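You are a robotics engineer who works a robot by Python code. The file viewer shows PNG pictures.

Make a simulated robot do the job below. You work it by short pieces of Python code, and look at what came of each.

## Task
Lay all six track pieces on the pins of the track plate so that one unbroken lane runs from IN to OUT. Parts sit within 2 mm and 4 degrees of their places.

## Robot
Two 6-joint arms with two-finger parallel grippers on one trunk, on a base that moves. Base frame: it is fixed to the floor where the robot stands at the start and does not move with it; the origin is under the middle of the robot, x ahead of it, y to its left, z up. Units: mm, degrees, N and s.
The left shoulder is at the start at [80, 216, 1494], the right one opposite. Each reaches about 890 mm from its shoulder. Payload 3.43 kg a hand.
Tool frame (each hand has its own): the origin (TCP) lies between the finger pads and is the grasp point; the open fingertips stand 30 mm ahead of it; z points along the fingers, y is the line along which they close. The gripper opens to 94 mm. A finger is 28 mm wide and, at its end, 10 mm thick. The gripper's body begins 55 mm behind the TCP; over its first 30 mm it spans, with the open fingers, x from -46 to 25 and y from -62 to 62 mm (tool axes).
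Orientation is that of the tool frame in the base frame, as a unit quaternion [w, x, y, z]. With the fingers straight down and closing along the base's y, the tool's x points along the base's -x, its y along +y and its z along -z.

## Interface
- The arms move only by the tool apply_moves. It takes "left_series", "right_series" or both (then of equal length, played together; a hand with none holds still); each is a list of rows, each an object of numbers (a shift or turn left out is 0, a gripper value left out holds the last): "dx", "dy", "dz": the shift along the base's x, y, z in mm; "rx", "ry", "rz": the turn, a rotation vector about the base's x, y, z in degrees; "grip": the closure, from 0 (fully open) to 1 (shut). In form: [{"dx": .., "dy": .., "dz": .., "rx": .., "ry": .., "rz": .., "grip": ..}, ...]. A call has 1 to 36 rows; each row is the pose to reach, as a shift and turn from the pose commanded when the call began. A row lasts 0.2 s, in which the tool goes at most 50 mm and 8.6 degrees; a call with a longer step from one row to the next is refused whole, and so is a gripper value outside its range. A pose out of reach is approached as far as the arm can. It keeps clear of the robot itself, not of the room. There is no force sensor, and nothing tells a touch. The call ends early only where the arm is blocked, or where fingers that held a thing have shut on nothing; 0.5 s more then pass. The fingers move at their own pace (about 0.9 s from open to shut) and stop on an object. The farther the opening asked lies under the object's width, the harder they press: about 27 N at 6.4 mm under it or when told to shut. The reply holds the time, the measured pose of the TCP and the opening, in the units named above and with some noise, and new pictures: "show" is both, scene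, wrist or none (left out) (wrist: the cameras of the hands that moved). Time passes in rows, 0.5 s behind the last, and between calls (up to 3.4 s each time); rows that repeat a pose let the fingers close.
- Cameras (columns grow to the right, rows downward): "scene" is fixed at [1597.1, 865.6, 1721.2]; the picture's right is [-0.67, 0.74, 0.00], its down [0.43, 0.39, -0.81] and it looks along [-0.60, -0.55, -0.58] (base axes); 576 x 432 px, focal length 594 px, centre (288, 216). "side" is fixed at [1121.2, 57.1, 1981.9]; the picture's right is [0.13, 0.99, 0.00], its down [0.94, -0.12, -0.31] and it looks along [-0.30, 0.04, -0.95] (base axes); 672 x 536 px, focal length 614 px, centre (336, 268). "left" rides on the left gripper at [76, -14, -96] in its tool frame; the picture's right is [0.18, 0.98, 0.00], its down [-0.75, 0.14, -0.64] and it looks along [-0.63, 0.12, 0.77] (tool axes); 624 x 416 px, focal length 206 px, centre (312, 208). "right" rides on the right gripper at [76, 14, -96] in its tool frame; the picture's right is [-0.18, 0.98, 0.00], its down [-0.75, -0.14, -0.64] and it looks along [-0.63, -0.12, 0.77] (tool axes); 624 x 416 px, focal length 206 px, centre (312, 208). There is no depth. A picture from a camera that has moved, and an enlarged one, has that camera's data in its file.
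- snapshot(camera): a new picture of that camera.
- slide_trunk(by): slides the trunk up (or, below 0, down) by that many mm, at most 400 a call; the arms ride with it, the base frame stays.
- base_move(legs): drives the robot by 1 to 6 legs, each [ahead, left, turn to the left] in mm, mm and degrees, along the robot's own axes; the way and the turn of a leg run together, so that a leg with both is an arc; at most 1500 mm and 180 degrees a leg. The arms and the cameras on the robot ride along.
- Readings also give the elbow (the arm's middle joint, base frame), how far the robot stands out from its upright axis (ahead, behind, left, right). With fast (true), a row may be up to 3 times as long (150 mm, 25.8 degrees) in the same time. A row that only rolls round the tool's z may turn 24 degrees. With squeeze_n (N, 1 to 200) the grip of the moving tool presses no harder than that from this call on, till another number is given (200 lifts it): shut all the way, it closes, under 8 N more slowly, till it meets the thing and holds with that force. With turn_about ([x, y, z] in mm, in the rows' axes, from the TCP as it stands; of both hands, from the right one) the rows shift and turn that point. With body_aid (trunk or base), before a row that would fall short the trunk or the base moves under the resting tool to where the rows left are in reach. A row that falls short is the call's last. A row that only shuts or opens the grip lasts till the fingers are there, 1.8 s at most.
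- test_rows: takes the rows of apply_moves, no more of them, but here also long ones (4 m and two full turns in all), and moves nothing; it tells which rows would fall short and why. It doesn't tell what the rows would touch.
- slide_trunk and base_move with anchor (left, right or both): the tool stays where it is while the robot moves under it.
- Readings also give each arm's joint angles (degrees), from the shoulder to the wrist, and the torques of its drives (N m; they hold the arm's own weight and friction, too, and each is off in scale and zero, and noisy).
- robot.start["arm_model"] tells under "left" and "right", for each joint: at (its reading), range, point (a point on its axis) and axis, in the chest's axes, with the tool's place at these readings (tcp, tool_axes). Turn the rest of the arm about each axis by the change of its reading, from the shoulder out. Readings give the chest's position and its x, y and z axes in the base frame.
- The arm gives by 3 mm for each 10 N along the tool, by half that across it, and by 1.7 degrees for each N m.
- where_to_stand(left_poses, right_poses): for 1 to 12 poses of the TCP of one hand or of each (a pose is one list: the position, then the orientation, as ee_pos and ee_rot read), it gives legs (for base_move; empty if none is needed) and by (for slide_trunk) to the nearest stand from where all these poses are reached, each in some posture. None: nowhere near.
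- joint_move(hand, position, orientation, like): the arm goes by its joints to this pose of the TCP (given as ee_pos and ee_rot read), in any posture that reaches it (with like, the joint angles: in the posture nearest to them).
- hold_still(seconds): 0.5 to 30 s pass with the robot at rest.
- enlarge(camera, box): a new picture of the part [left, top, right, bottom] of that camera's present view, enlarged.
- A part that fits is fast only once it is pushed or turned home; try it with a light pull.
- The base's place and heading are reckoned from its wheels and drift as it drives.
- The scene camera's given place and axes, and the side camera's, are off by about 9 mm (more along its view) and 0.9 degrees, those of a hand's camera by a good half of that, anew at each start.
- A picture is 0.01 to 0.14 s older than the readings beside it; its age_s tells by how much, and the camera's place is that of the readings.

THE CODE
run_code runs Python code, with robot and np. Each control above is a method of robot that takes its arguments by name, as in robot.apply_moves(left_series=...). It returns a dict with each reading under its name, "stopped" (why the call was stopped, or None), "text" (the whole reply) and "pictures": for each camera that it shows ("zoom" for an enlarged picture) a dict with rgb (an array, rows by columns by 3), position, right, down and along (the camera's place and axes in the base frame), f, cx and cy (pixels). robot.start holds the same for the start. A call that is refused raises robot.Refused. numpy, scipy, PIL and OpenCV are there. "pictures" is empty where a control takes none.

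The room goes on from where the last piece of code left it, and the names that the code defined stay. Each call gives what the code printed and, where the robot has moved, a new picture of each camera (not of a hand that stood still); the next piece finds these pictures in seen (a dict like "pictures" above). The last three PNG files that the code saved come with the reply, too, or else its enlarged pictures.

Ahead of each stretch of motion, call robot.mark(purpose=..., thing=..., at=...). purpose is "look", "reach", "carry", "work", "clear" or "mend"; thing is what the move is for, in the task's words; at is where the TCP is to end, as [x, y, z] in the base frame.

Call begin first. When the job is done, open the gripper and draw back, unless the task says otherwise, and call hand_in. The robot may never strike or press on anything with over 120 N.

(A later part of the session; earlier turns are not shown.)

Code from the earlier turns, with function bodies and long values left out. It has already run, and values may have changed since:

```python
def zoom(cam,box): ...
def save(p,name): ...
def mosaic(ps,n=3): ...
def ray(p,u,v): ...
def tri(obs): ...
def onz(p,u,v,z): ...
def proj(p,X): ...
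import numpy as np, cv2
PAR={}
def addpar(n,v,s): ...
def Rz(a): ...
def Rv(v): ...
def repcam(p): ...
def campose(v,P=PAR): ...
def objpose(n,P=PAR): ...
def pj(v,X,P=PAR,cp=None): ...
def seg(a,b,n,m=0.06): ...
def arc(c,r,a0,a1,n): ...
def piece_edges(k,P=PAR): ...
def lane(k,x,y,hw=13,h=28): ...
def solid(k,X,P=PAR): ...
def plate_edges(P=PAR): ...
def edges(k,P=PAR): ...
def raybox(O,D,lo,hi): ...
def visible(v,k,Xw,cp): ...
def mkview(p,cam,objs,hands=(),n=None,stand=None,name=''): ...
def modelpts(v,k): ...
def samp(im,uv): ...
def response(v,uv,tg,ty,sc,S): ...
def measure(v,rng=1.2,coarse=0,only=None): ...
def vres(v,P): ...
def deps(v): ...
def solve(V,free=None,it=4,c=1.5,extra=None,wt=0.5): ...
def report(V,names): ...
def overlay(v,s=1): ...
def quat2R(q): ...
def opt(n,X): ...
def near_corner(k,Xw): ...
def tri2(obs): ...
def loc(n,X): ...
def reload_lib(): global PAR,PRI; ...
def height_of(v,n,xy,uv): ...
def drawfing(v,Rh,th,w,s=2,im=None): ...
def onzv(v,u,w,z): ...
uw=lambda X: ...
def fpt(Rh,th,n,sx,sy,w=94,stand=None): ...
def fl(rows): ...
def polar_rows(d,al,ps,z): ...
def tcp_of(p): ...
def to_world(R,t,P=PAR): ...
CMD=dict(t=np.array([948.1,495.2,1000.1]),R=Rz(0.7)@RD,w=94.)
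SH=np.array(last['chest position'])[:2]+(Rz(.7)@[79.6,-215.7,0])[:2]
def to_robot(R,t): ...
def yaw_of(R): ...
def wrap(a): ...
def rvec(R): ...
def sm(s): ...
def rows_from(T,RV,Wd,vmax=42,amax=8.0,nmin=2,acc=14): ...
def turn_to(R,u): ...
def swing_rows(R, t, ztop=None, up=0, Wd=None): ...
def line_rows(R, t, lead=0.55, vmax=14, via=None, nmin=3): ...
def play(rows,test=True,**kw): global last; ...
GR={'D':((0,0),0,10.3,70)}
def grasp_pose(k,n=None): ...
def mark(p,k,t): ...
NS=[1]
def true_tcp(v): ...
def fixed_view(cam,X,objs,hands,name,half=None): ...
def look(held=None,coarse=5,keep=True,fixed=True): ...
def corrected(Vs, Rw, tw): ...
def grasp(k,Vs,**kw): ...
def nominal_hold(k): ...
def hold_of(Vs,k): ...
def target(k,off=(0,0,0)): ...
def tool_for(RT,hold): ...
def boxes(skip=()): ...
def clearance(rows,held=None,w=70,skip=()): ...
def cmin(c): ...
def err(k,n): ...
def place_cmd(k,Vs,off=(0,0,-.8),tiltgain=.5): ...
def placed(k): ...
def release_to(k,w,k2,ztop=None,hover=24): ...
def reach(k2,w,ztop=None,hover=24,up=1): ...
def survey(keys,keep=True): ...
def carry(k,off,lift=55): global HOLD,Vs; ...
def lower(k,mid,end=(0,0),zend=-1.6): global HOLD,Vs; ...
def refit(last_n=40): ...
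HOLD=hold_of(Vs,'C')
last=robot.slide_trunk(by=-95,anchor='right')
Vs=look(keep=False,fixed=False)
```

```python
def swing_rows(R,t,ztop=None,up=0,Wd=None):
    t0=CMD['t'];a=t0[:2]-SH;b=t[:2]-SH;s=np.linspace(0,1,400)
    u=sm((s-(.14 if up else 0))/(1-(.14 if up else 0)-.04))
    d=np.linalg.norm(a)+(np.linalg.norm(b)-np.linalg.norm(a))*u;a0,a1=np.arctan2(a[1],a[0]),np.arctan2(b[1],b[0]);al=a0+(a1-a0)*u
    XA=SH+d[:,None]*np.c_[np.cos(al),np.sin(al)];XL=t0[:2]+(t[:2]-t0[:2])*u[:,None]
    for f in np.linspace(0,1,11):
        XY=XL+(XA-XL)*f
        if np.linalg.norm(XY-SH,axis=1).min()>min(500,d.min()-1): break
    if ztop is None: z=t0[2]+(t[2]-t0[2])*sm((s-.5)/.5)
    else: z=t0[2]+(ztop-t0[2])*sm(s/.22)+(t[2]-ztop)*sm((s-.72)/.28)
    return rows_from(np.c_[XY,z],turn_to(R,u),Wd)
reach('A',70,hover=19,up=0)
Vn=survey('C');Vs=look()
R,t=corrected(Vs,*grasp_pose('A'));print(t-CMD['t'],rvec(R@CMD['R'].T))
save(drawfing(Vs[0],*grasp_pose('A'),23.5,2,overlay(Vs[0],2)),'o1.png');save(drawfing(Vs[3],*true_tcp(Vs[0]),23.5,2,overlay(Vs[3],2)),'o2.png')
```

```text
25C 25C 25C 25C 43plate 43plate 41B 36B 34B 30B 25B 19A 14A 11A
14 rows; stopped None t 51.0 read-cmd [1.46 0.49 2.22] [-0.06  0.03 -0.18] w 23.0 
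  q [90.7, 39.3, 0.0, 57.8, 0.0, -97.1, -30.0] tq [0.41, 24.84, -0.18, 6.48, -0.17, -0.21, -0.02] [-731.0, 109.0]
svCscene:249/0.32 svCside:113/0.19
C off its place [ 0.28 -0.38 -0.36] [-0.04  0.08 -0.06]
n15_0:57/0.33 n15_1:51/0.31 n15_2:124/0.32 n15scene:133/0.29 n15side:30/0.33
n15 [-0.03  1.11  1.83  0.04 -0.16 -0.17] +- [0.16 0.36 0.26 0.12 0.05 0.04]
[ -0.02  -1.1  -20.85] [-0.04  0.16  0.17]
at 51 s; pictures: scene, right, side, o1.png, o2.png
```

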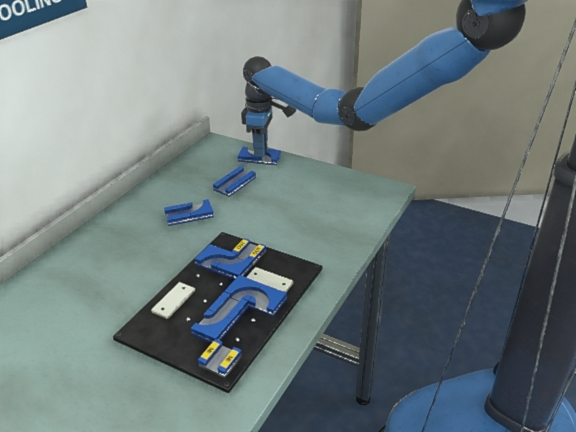

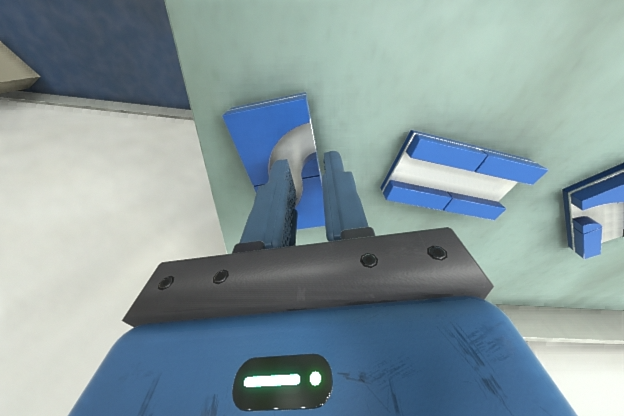

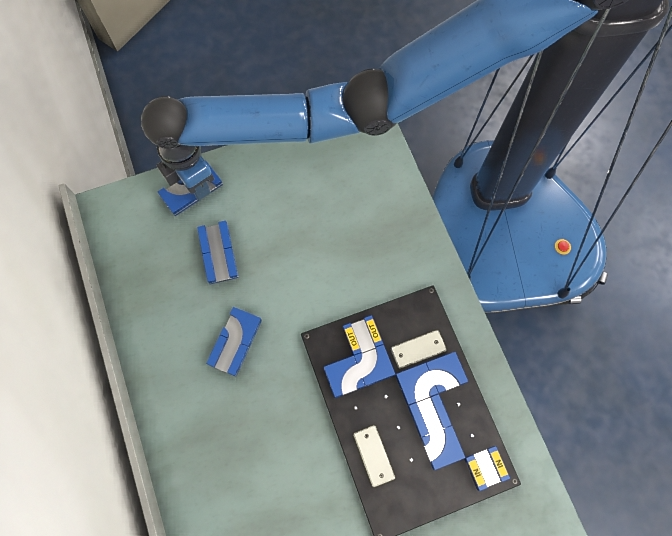

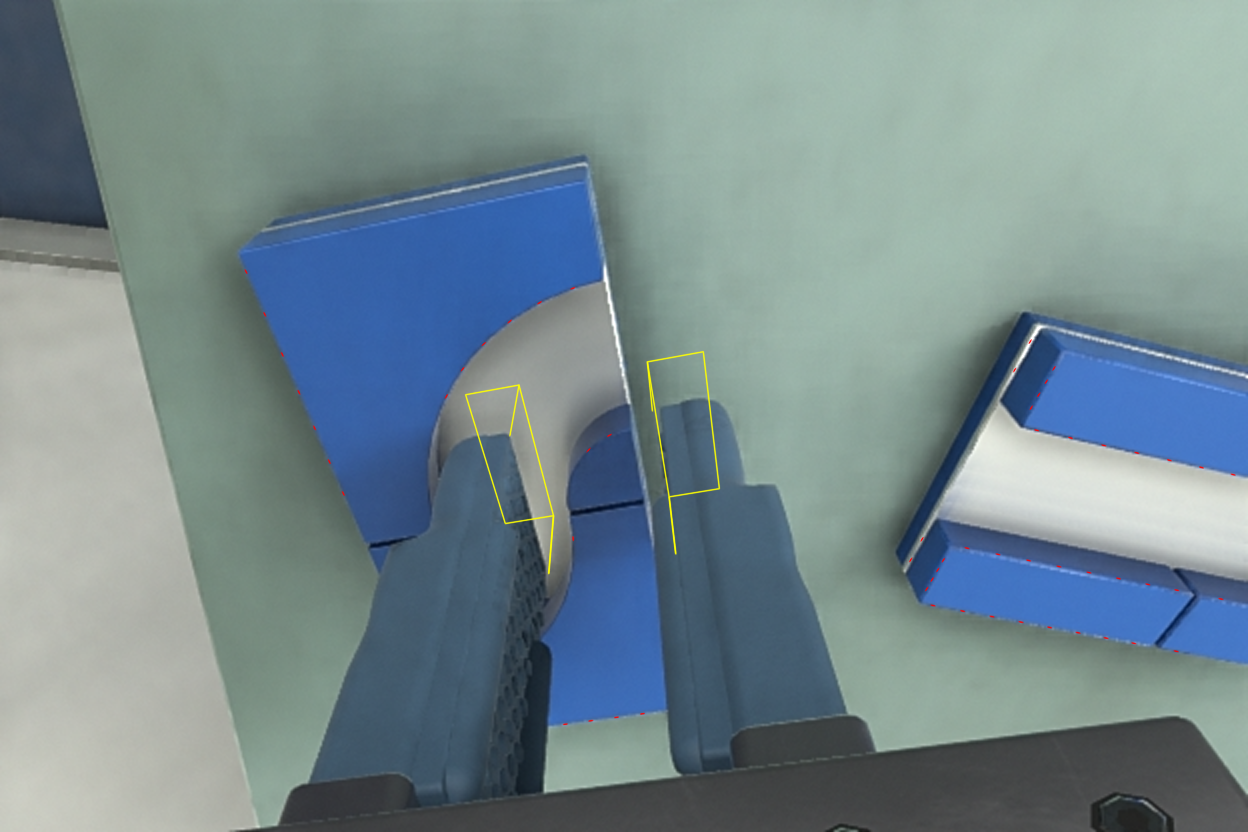

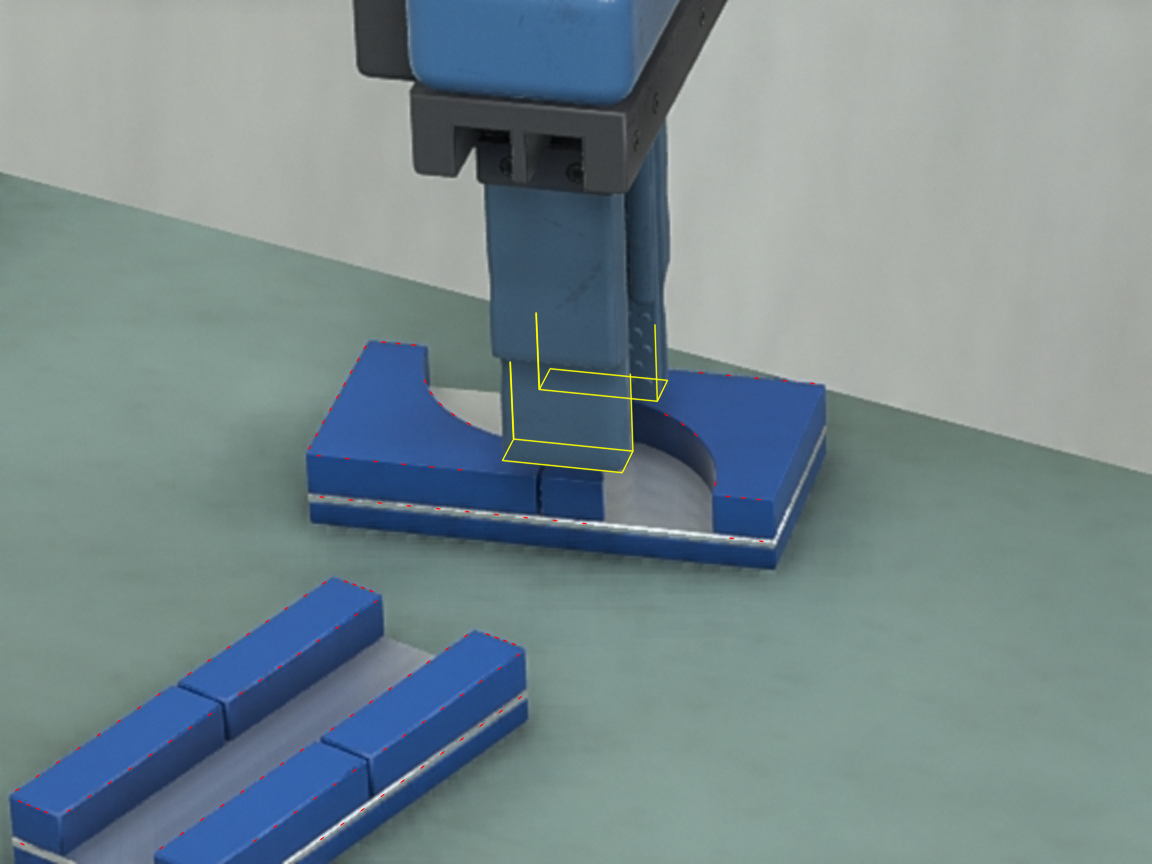

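```python
GR['A']=((9,-20.1),180,10.0,23.5)
grasp('A',Vs)
Vs=look(('A',nominal_hold('A')),coarse=3);HOLD=hold_of(Vs,'A')
save(overlay(Vs[0],2),'o1.png');save(overlay(Vs[3],2),'o2.png')
```

```text
5 rows; stopped None t 52.8 read-cmd [ 1.67  0.49 -0.03] [-0.01 -0.13 -0.04] w 15.0 
  q [90.7, 39.9, 0.0, 52.9, 0.0, -92.8, -30.5] tq [0.59, 25.62, -0.38, 6.63, -0.07, -0.22, -0.08] [-731.0, 109.0]
n16_0:38/0.36 n16_1:35/0.18 n16_2:85/0.45 n16scene:142/0.30 n16side:32/0.21
n16 [-0.69  0.37  0.71  0.07 -0.21  0.07] +- [0.18 0.4  0.32 0.16 0.06 0.06]
hA16 [ 576.37 -153.64  881.46    0.2    -0.11  120.24] +- [0.19 0.21 0.2  0.29 0.21 0.2 ]
in hand [ -8.71 -19.83  38.78] turn [ 0.26  0.11 -0.11]
at 53 s; pictures: scene, right, side, o1.png, o2.png
```

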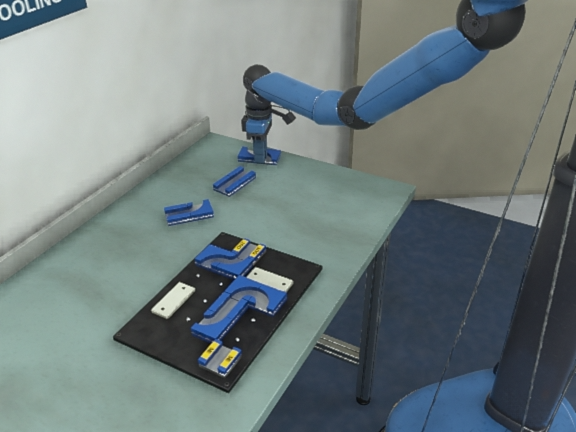

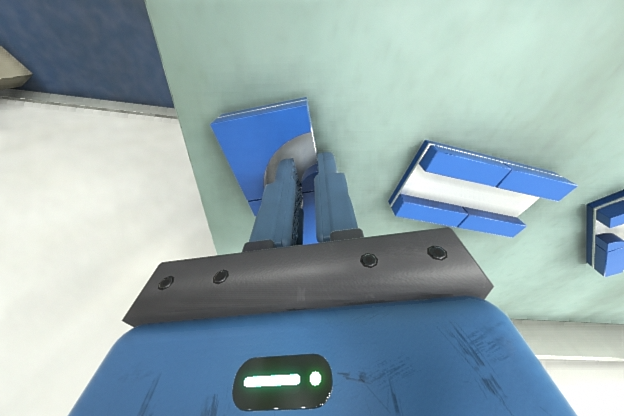

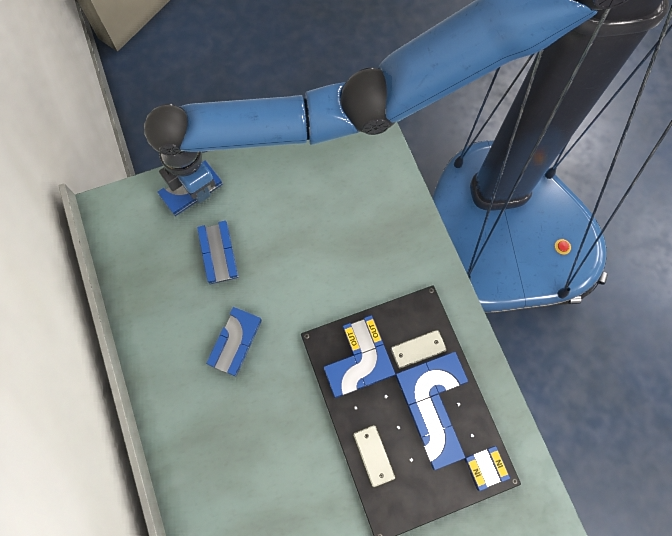

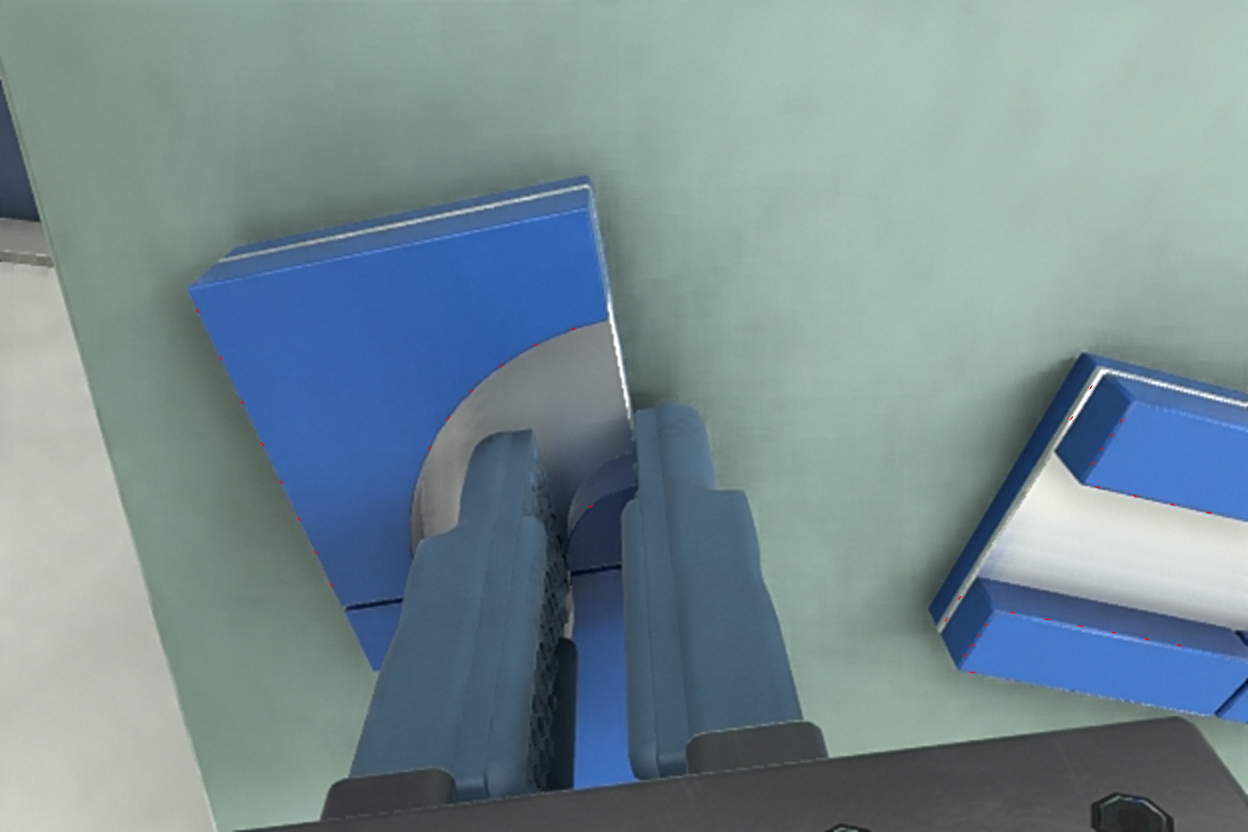

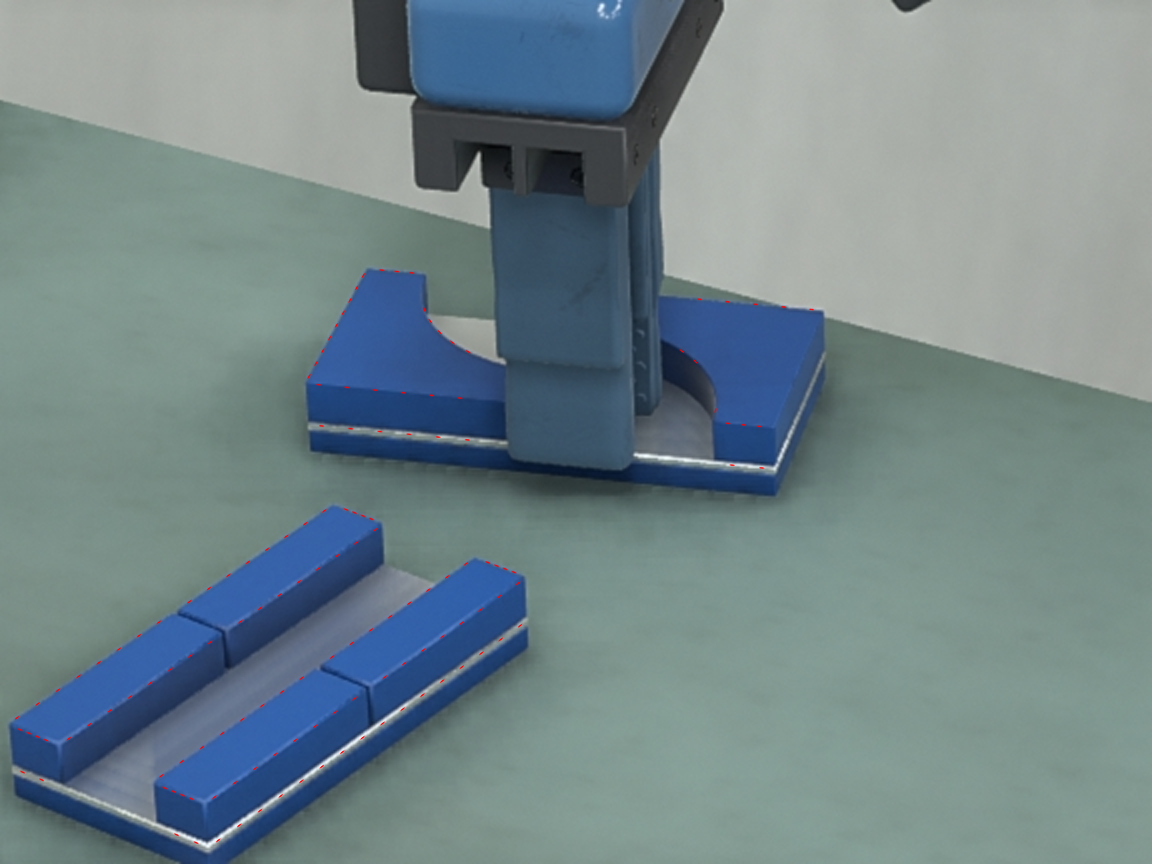

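```python
carry('A',(2,-2,25),lift=53)
```

```text
50B 50B 46B 34B 34B 34B 34B 34B 34F 34F 29OUT 22OUT 22OUT 20OUT 16C 11C 8C
17 rows; stopped None t 56.5 read-cmd [1.67 0.66 0.27] [ 0.11  0.06 -0.06] w 14.9 
  q [33.8, 32.2, 0.0, 73.2, 0.0, -105.5, 43.5] tq [0.87, 23.6, -0.5, 7.13, -0.08, -0.24, -0.14] [-731.0, 109.0]
n17_0:136/0.31 n17_1:228/0.33 n17_2:115/0.28 n17scene:193/0.30 n17side:12/0.46
n17 [ 1.11  0.19 -0.09  0.11  0.03  0.01] +- [0.16 0.14 0.12 0.06 0.04 0.03]
hA17 [1026.99  132.22  918.39   -0.03   -0.26  103.49] +- [0.16 0.25 0.26 0.38 0.24 0.17]
in hand [ -9.   -19.93  39.04] turn [-0.04  0.15 -0.42]
A off its place [ 3.02 -2.12 24.49] [ 0.26 -0.03  0.31]
at 57 s; pictures: scene, right, side, o1.png, o2.png
```

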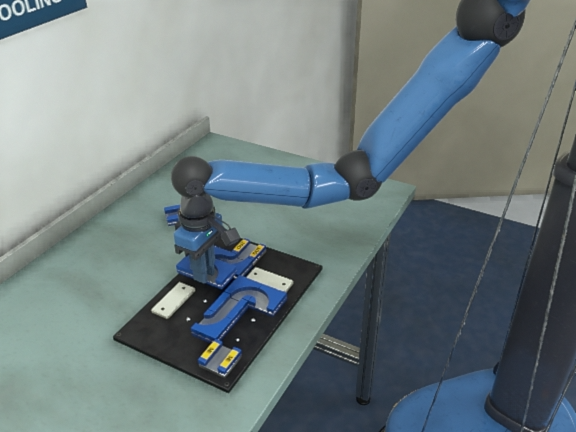

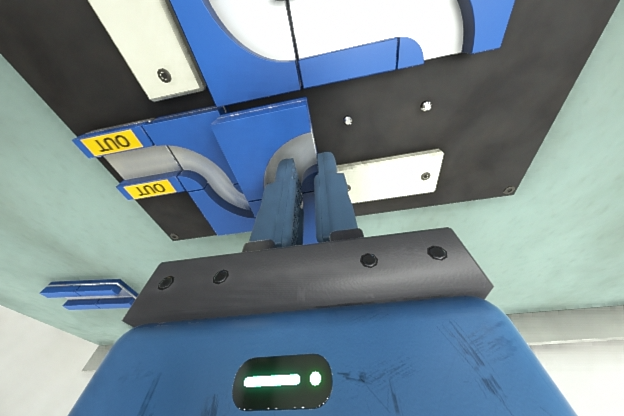

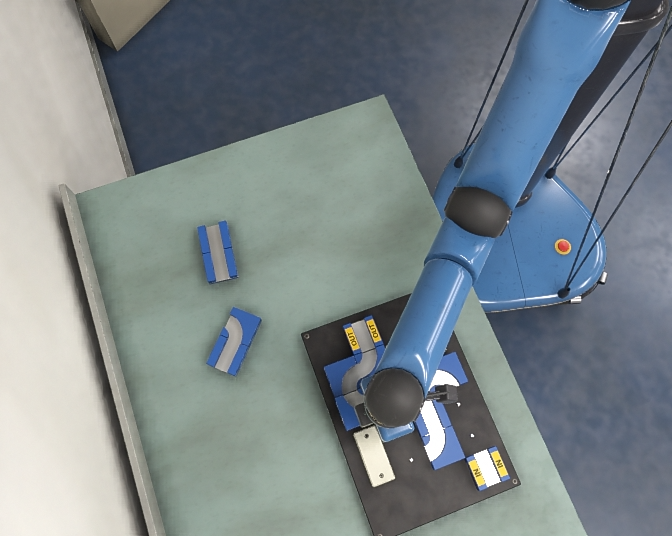

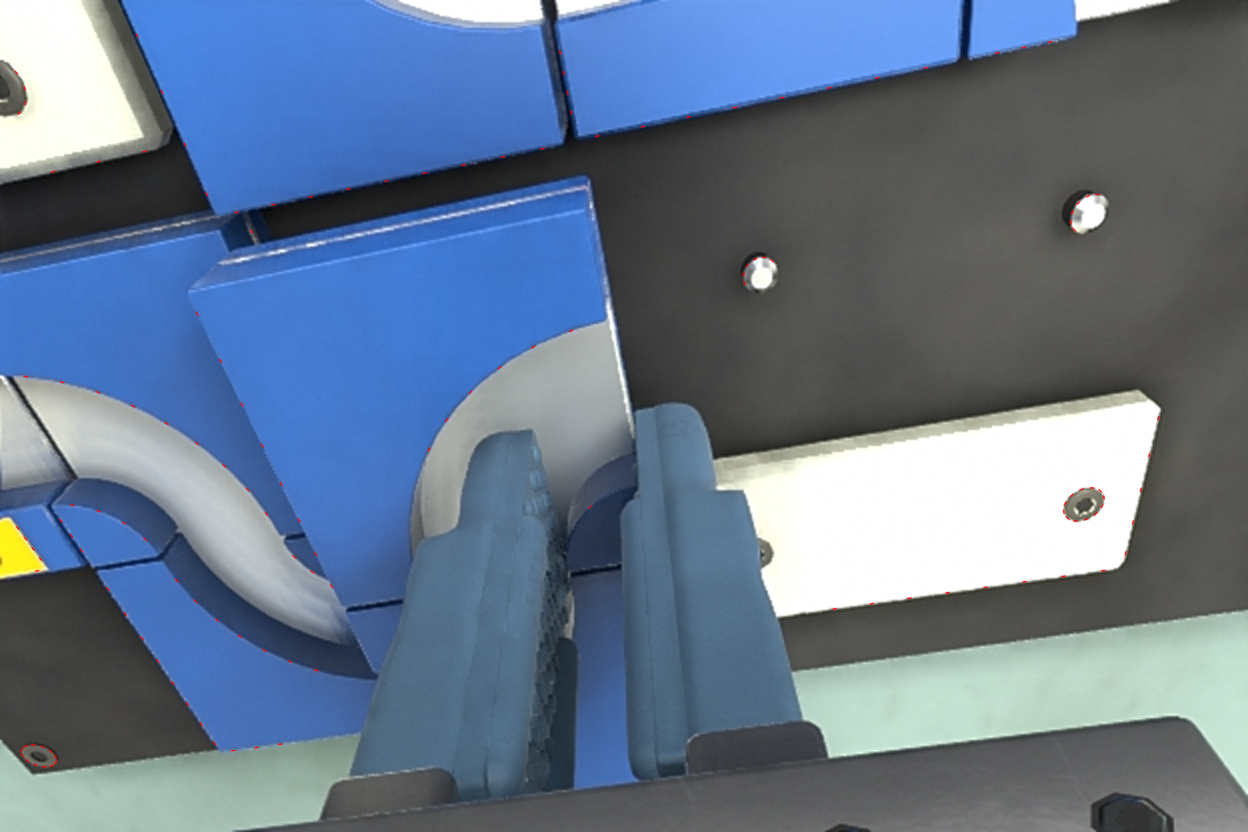

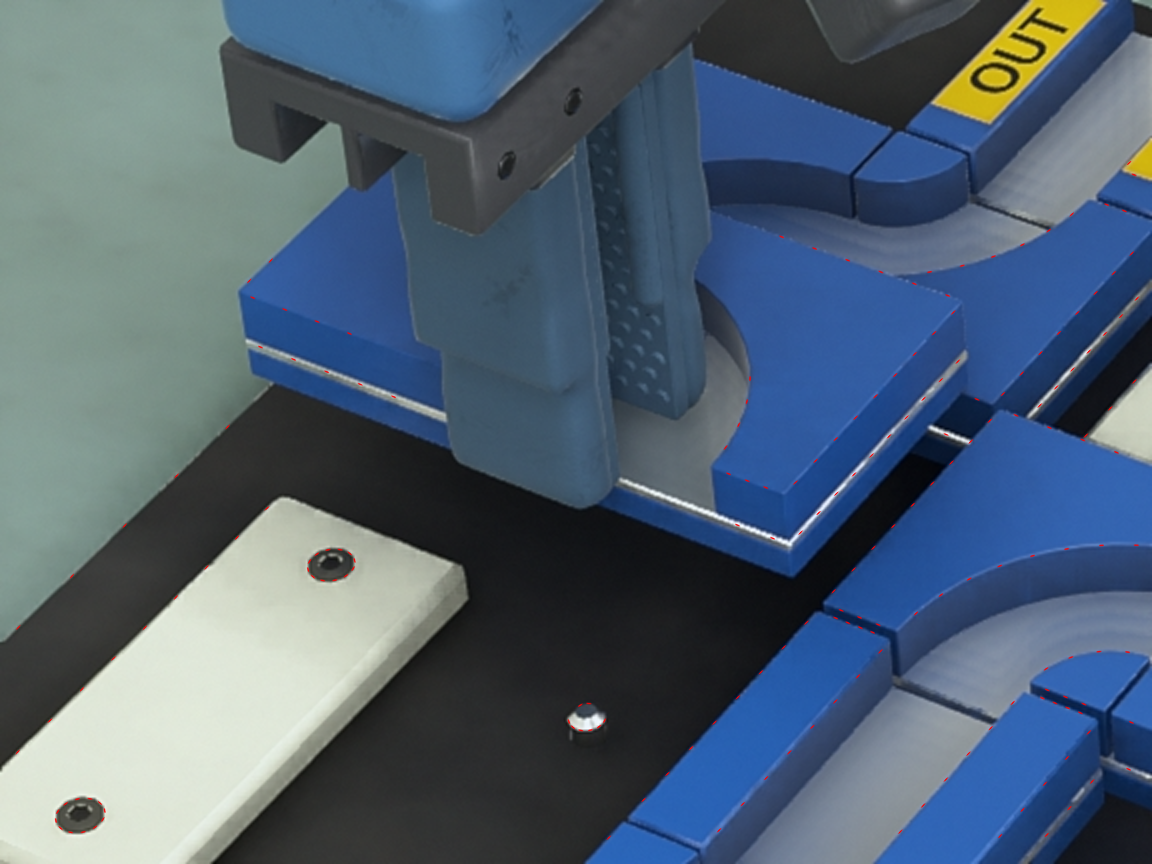

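```python
e=lower('A',(1.6,-1.3),end=(-.1,0),zend=-1.7)
```

```text
move [ -3.48   1.3  -26.21] [-0.13 -0.01 -0.31]
8 rows; stopped None t 58.6 read-cmd [1.36 1.36 1.09] [0.25 0.08 0.25] w 14.9 
  q [34.0, 31.0, 0.0, 70.8, 0.1, -101.9, 43.4] tq [1.56, 22.11, -0.53, 6.47, -1.03, 0.05, -0.27] [-731.0, 109.0]
n18_0:101/0.46 n18_1:189/0.52 n18_2:103/0.34 n18scene:200/0.27 n18side:12/0.42
n18 [ 0.76 -0.61  1.88  0.3  -0.05  0.25] +- [0.14 0.12 0.11 0.06 0.04 0.03]
hA18 [1023.77  133.33  894.15   -0.22   -0.73  103.56] +- [0.17 0.28 0.32 0.49 0.3  0.18]
in hand [ -8.87 -19.83  38.72] turn [-0.11  0.58 -0.56]
A off its place [ 0.14 -0.3   0.25] [ 0.73 -0.22  0.38]
at 59 s; pictures: scene, right, side, o2.png
```

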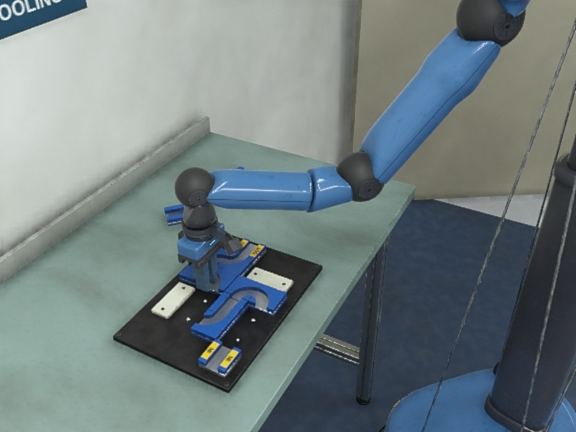

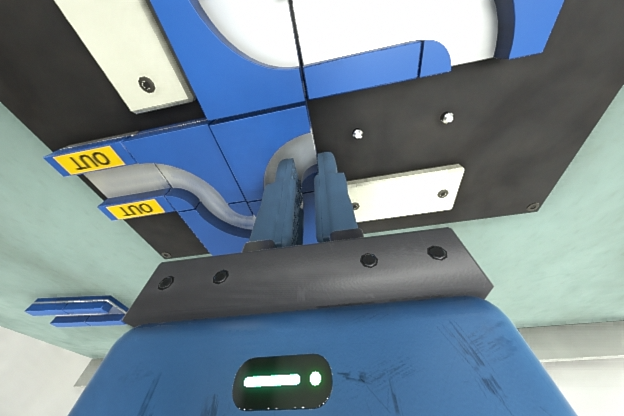

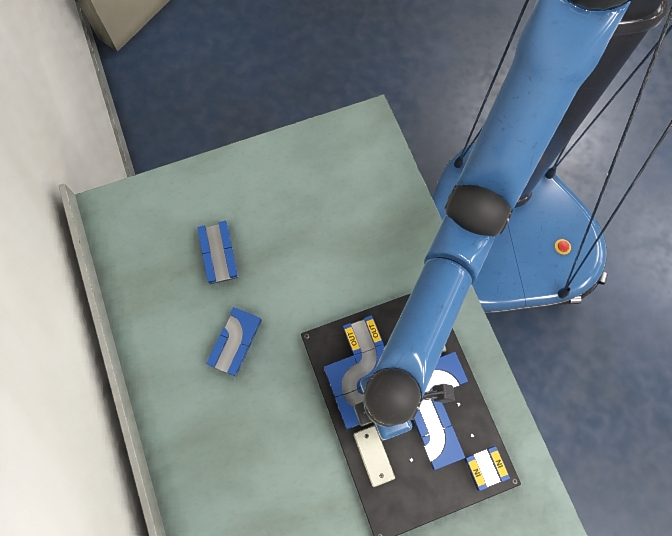

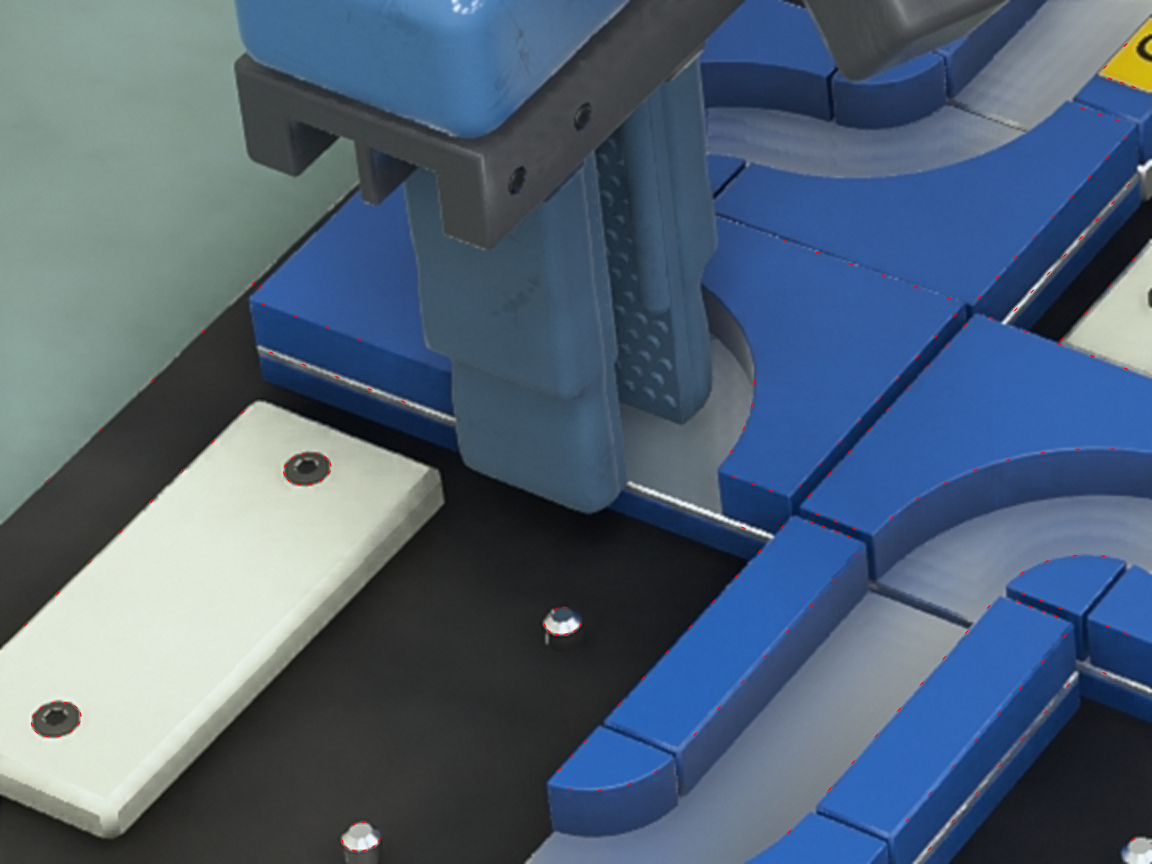

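```python
mark('clear','A',CMD['t']);play([dict(grip=1-23.5/94)],test=False)
Vs=look(('A',HOLD),coarse=3);err('A',Vs[0]['objs']['A']);hold_of(Vs,'A')
save(overlay(Vs[3],2),'o2.png');save(overlay(Vs[0],2),'o1.png')
```

```text
1 rows; stopped None t 59.5 read-cmd [ 1.26 -0.84 -0.21] [0.25 0.08 0.25] w 23.9 
  q [34.1, 31.0, 0.0, 70.6, 0.1, -101.7, 43.2] tq [0.42, 23.01, -0.4, 6.37, -0.11, -0.22, -0.11] [-731.0, 109.0]
n19_0:103/0.39 n19_1:193/0.51 n19_2:106/0.35 n19scene:206/0.26 n19side:7/0.88
n19 [-0.34 -1.96  1.18  0.26 -0.08  0.24] +- [0.14 0.12 0.11 0.06 0.04 0.03]
hA19 [1023.82  133.46  893.75   -0.08   -0.03  103.52] +- [0.25 0.41 0.38 0.46 0.35 0.32]
A off its place [ 0.22 -0.18 -0.15] [ 0.03 -0.08  0.35]
in hand [ -7.58 -18.37  38.5 ] turn [ 0.03 -0.07 -0.54]
at 60 s; pictures: scene, right, side, o2.png, o1.png
```

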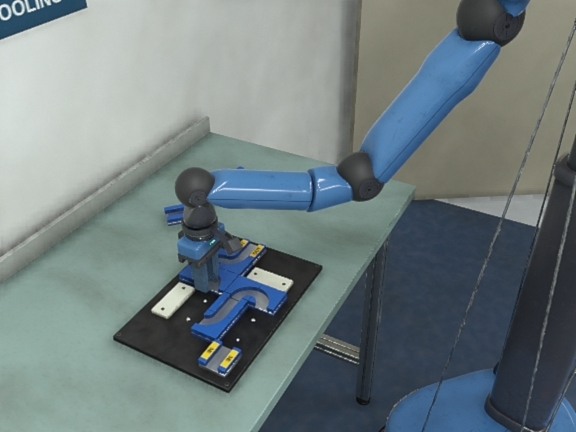

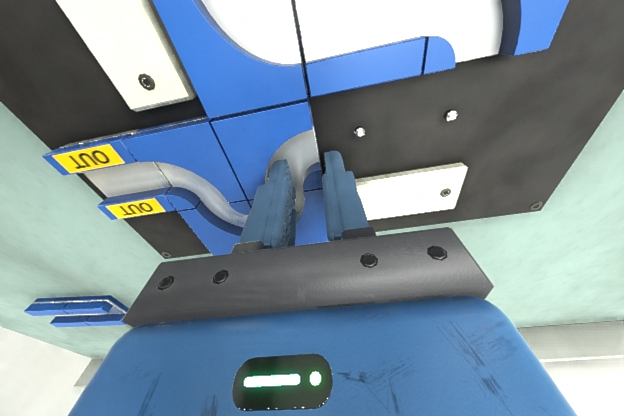

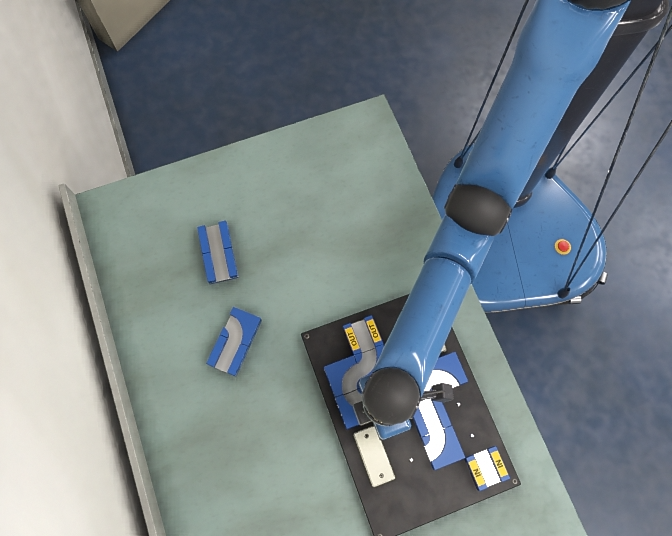

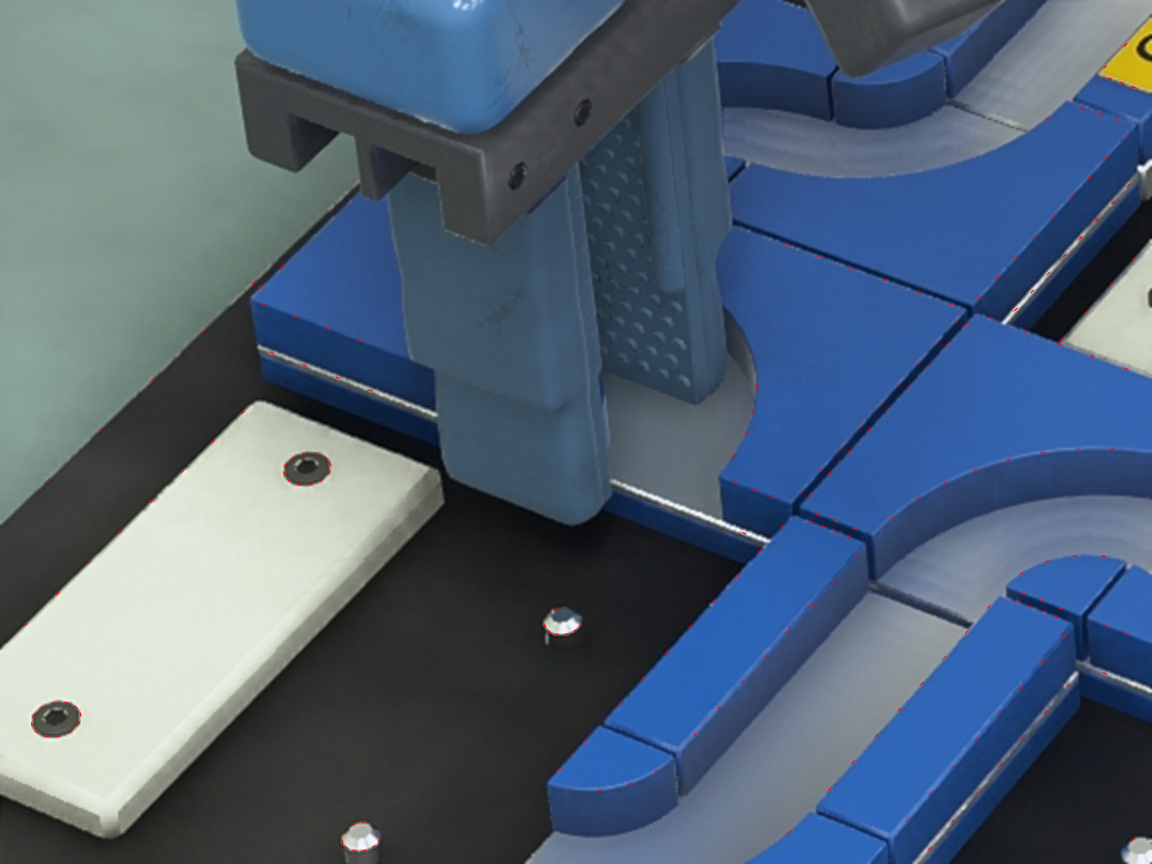

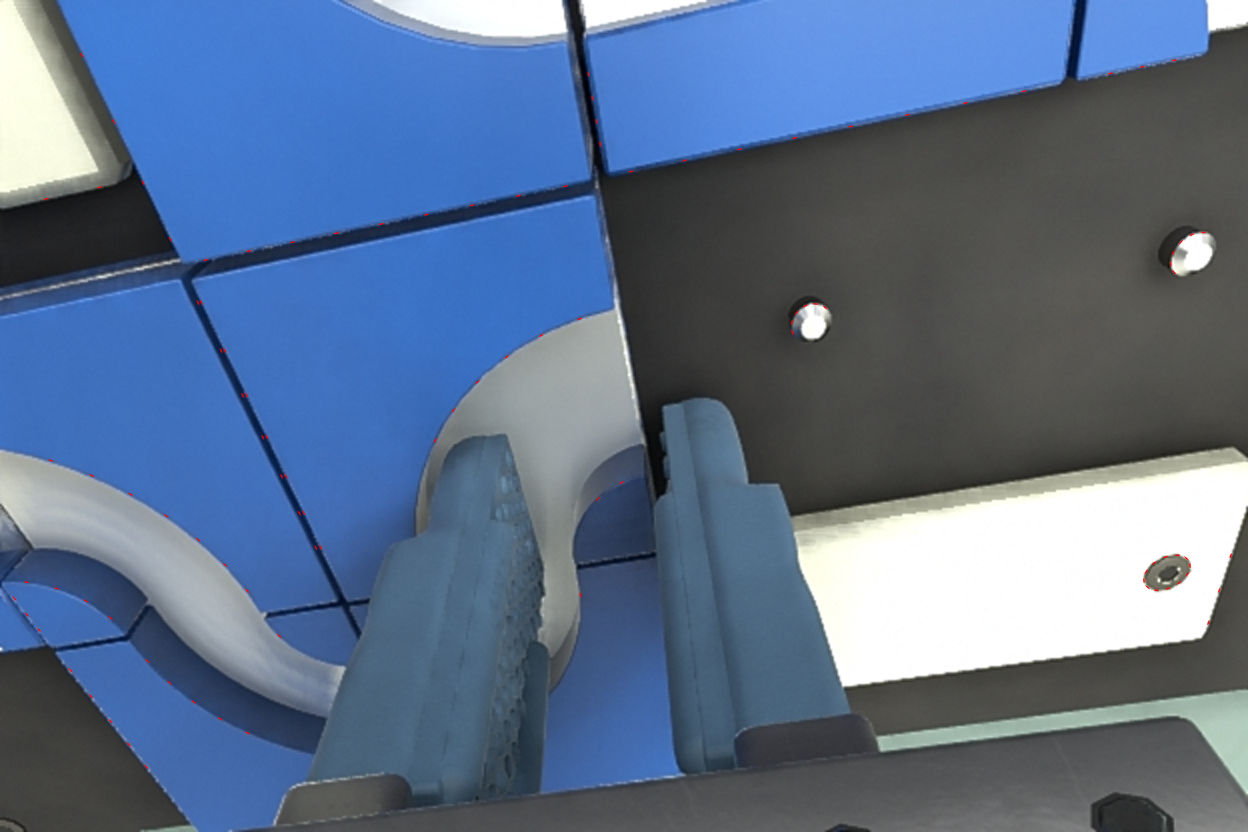

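```python
placed('A');GR['B']=((0,20.25),0,10.0,23.5);GR['F']=((13.5,20.25),0,10.8,23.5)
refit()
reach('B',23.5,ztop=CMD['t'][2]+32,hover=19)
Vn=survey('AC');Vs=look()
R,t=corrected(Vs,*grasp_pose('B'));print(t-CMD['t'],rvec(R@CMD['R'].T))
save(drawfing(Vs[0],*grasp_pose('B'),23.5,2,overlay(Vs[0],2)),'o1.png')
for i in range(2,NS[0]+1): print(i,PAR['n%d'%i])
```

```text
st1 [-8.9  -2.84  1.62  0.03 -0.03 -0.43]
0A 5A 21A 22A 22C 22C 33C 40plate 39F 43B 33B 26B 17B 11B
14 rows; stopped None t 62.9 read-cmd [-0.31 -2.13  0.67] [ 0.15 -0.14  0.03] w 23.9 
  q [78.0, 33.2, 0.0, 68.5, 0.2, -101.8, -84.2] tq [0.1, 23.03, -0.41, 6.91, -0.21, -0.13, -0.05] [-731.0, 109.0]
svAscene:303/0.26 svAside:113/0.24 svCscene:286/0.28 svCside:133/0.13
A off its place [-0.03 -0.34 -0.37] [-0.03  0.06  0.35]
C off its place [-0.19 -0.32 -0.37] [-0.07  0.06  0.31]
n20_0:33/0.29 n20_1:33/0.28 n20_2:33/0.18 n20scene:88/0.33 n20side:24/0.29
n20 [-0.03 -0.33  0.53 -0.16 -0.02  0.  ] +- [0.64 0.48 0.49 0.19 0.17 0.12]
[ -0.01   0.6  -19.57] [ 0.16  0.02 -0.  ]
2 [ 0.23  0.21 -0.89 -0.1  -0.03  0.12]
3 [ 0.24  0.06 -0.7   0.1   0.16  0.11]
4 [ 0.33  0.41 -1.06 -0.06  0.13  0.18]
5 [-0.85  0.21  0.14  0.12 -0.18  0.2 ]
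6 [-0.35  0.57  0.64 -0.04 -0.22  0.15]
7 [0.01 0.03 0.48 0.1  0.04 0.03]
8 [ 0.41 -0.66 -0.41  0.    0.25 -0.04]
9 [ 0.46  0.08  0.59 -0.12  0.11 -0.15]
10 [-0.19 -0.28  0.66 -0.04 -0.02  0.04]
11 [ 0.14 -0.23 -0.44 -0.06  0.03 -0.03]
12 [-1.31  0.75 -0.97 -0.17  0.08 -0.03]
13 [-0.87  0.05  0.7   0.04 -0.02 -0.06]
14 [ 0.4  -0.3   0.96 -0.13 -0.05 -0.08]
15 [ 0.23  1.02  1.42  0.06 -0.15 -0.14]
16 [-0.43  0.27  0.29  0.09 -0.21  0.1 ]
17 [ 1.2   0.34 -0.46  0.12  0.04  0.04]
18 [ 0.85 -0.45  1.5   0.32 -0.05  0.29]
19 [-0.25 -1.8   0.81  0.28 -0.07  0.27]
20 [-0.03 -0.33  0.53 -0.16 -0.02  0.  ]
at 63 s; pictures: scene, right, side, o1.png
```

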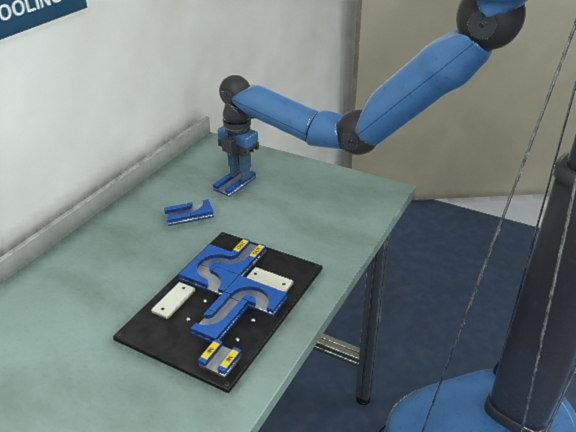

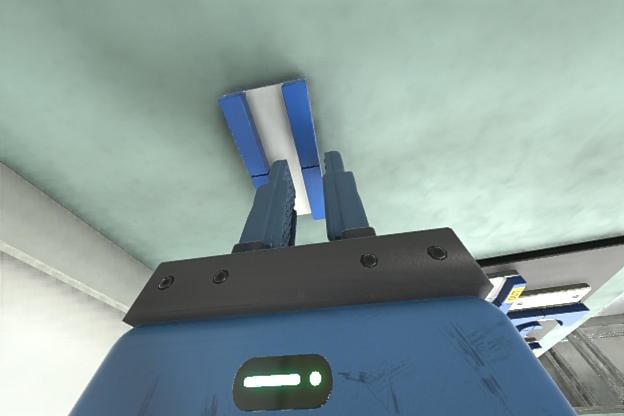

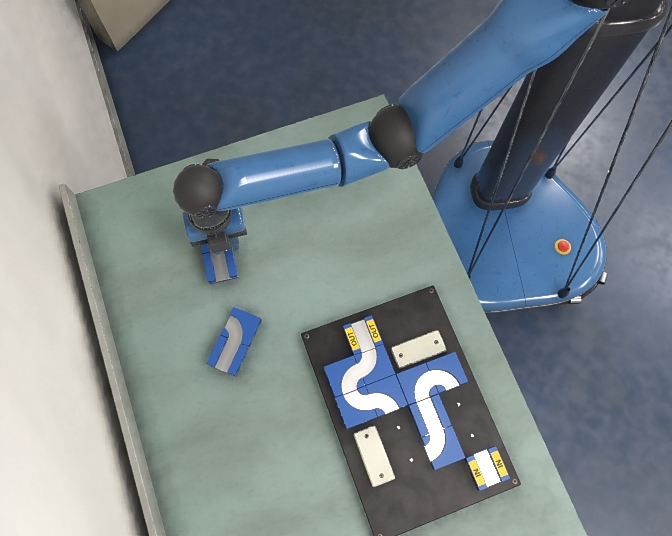

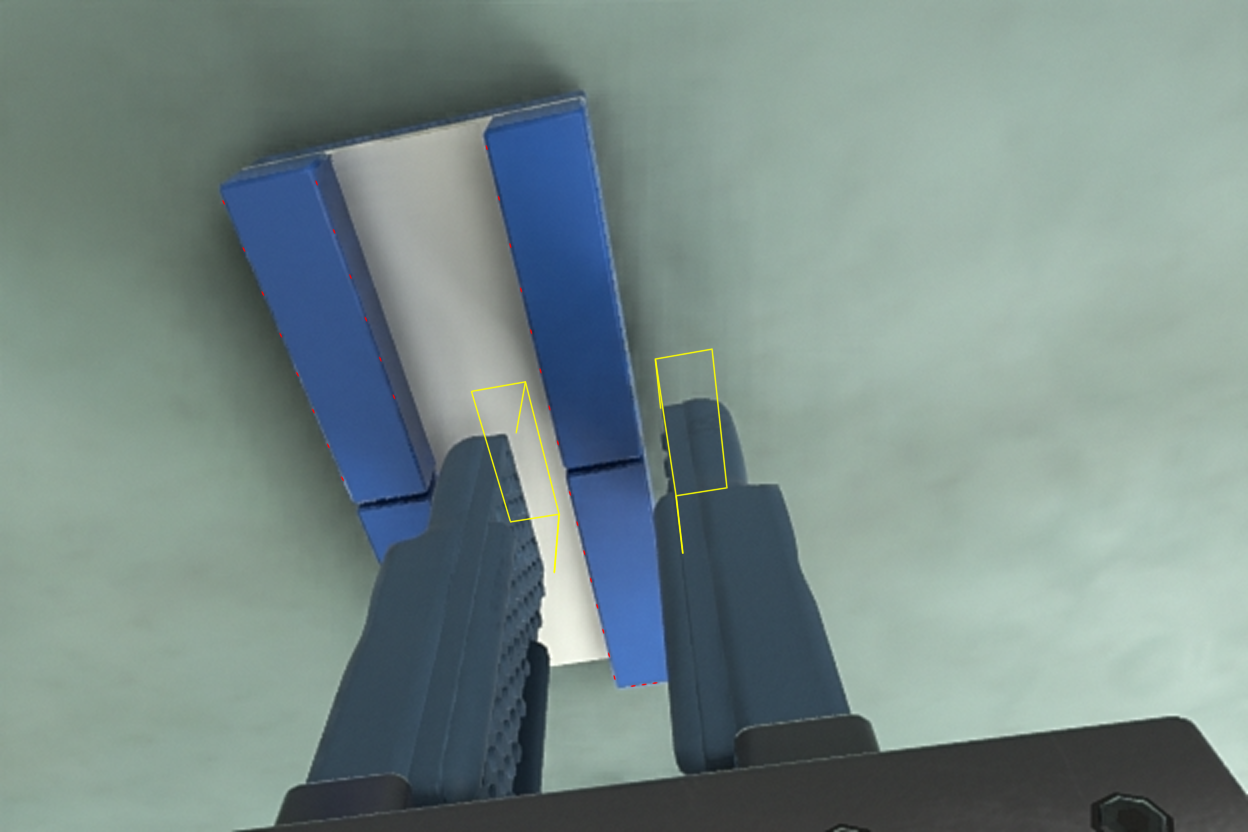

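```python
grasp('B',Vs)
Vs=look(('B',nominal_hold('B')),coarse=3);HOLD=hold_of(Vs,'B')
assert 12<last['right_gripper_width']<16 and np.linalg.norm(HOLD[1]-nominal_hold('B')[1])<2.5
def target_p(k,off,pitch):
    R,t=target(k,off);Rp=objpose('plate')[0];return Rp@Rv([0,pitch,0])@Rp.T@R,t
h=(nominal_hold('B')[0],HOLD[1])
R,t=to_robot(*tool_for(target_p('B',(2.2,2,27),-4),h))
rows=swing_rows(R,t,ztop=CMD['t'][2]+50,up=1);c=clearance(rows,('B',HOLD),14.5);print(c)
assert cmin(c)>=5
mark('carry','B',to_robot(*tool_for(target('B'),h))[1]);play(rows)
Vs=look(('B',HOLD),coarse=3);HOLD=hold_of(Vs,'B');err('B',Vs[0]['objs']['B'])
save(overlay(Vs[0],2),'o1.png');save(overlay(Vs[3],2),'o2.png')
```

```text
4 rows; stopped None t 64.4 read-cmd [ 1.1  -1.12  1.64] [ 0.1  -0.15  0.03] w 14.4 
  q [77.9, 33.1, 0.0, 65.2, 0.1, -98.5, -84.1] tq [0.53, 23.92, -0.54, 6.37, -0.15, -0.12, -0.06] [-731.0, 109.0]
n21_0:25/0.21 n21_1:25/0.44 n21_2:24/0.22 n21scene:89/0.38 n21side:22/0.12
n21 [ 0.11 -0.89  0.37 -0.23 -0.07 -0.1 ] +- [0.8  0.5  0.53 0.21 0.23 0.18]
hB21 [ 714.32 -110.75  881.33    0.14   -0.07    6.49] +- [0.19 0.23 0.2  0.3  0.21 0.21]
in hand [  0.15 -19.95  40.  ] turn [-0.22 -0.03 -0.06]
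57F 57F 44F 32F 32F 31F 31F 21C 20C 18OUT 17OUT 17C 16C 15D 12D 8D 6E
17 rows; stopped None t 68.3 read-cmd [ 0.8  -0.07 -1.06] [ 0.11  0.17 -0.05] w 14.4 
  q [16.9, 22.4, 0.0, 89.4, 2.1, -108.5, -29.0] tq [0.48, 21.03, -0.46, 7.0, -0.03, -0.16, -0.11] [-731.0, 109.0]
n22_0:91/0.31 n22_1:196/0.41 n22_2:62/0.45 n22scene:107/0.32 n22side:45/0.39
n22 [ 0.7  -1.13 -1.42  0.13  0.31 -0.05] +- [0.23 0.2  0.27 0.07 0.09 0.04]
hB22 [1075.31  290.38  918.52   -0.     -3.46   13.1 ] +- [0.2  0.19 0.28 0.41 0.31 0.11]
in hand [  0.03 -20.21  40.45] turn [0.21 0.27 0.01]
B off its place [ 2.12  0.87 24.62] [-0.01 -3.46 -0.07]
at 68 s; pictures: scene, right, side, o1.png, o2.png
```

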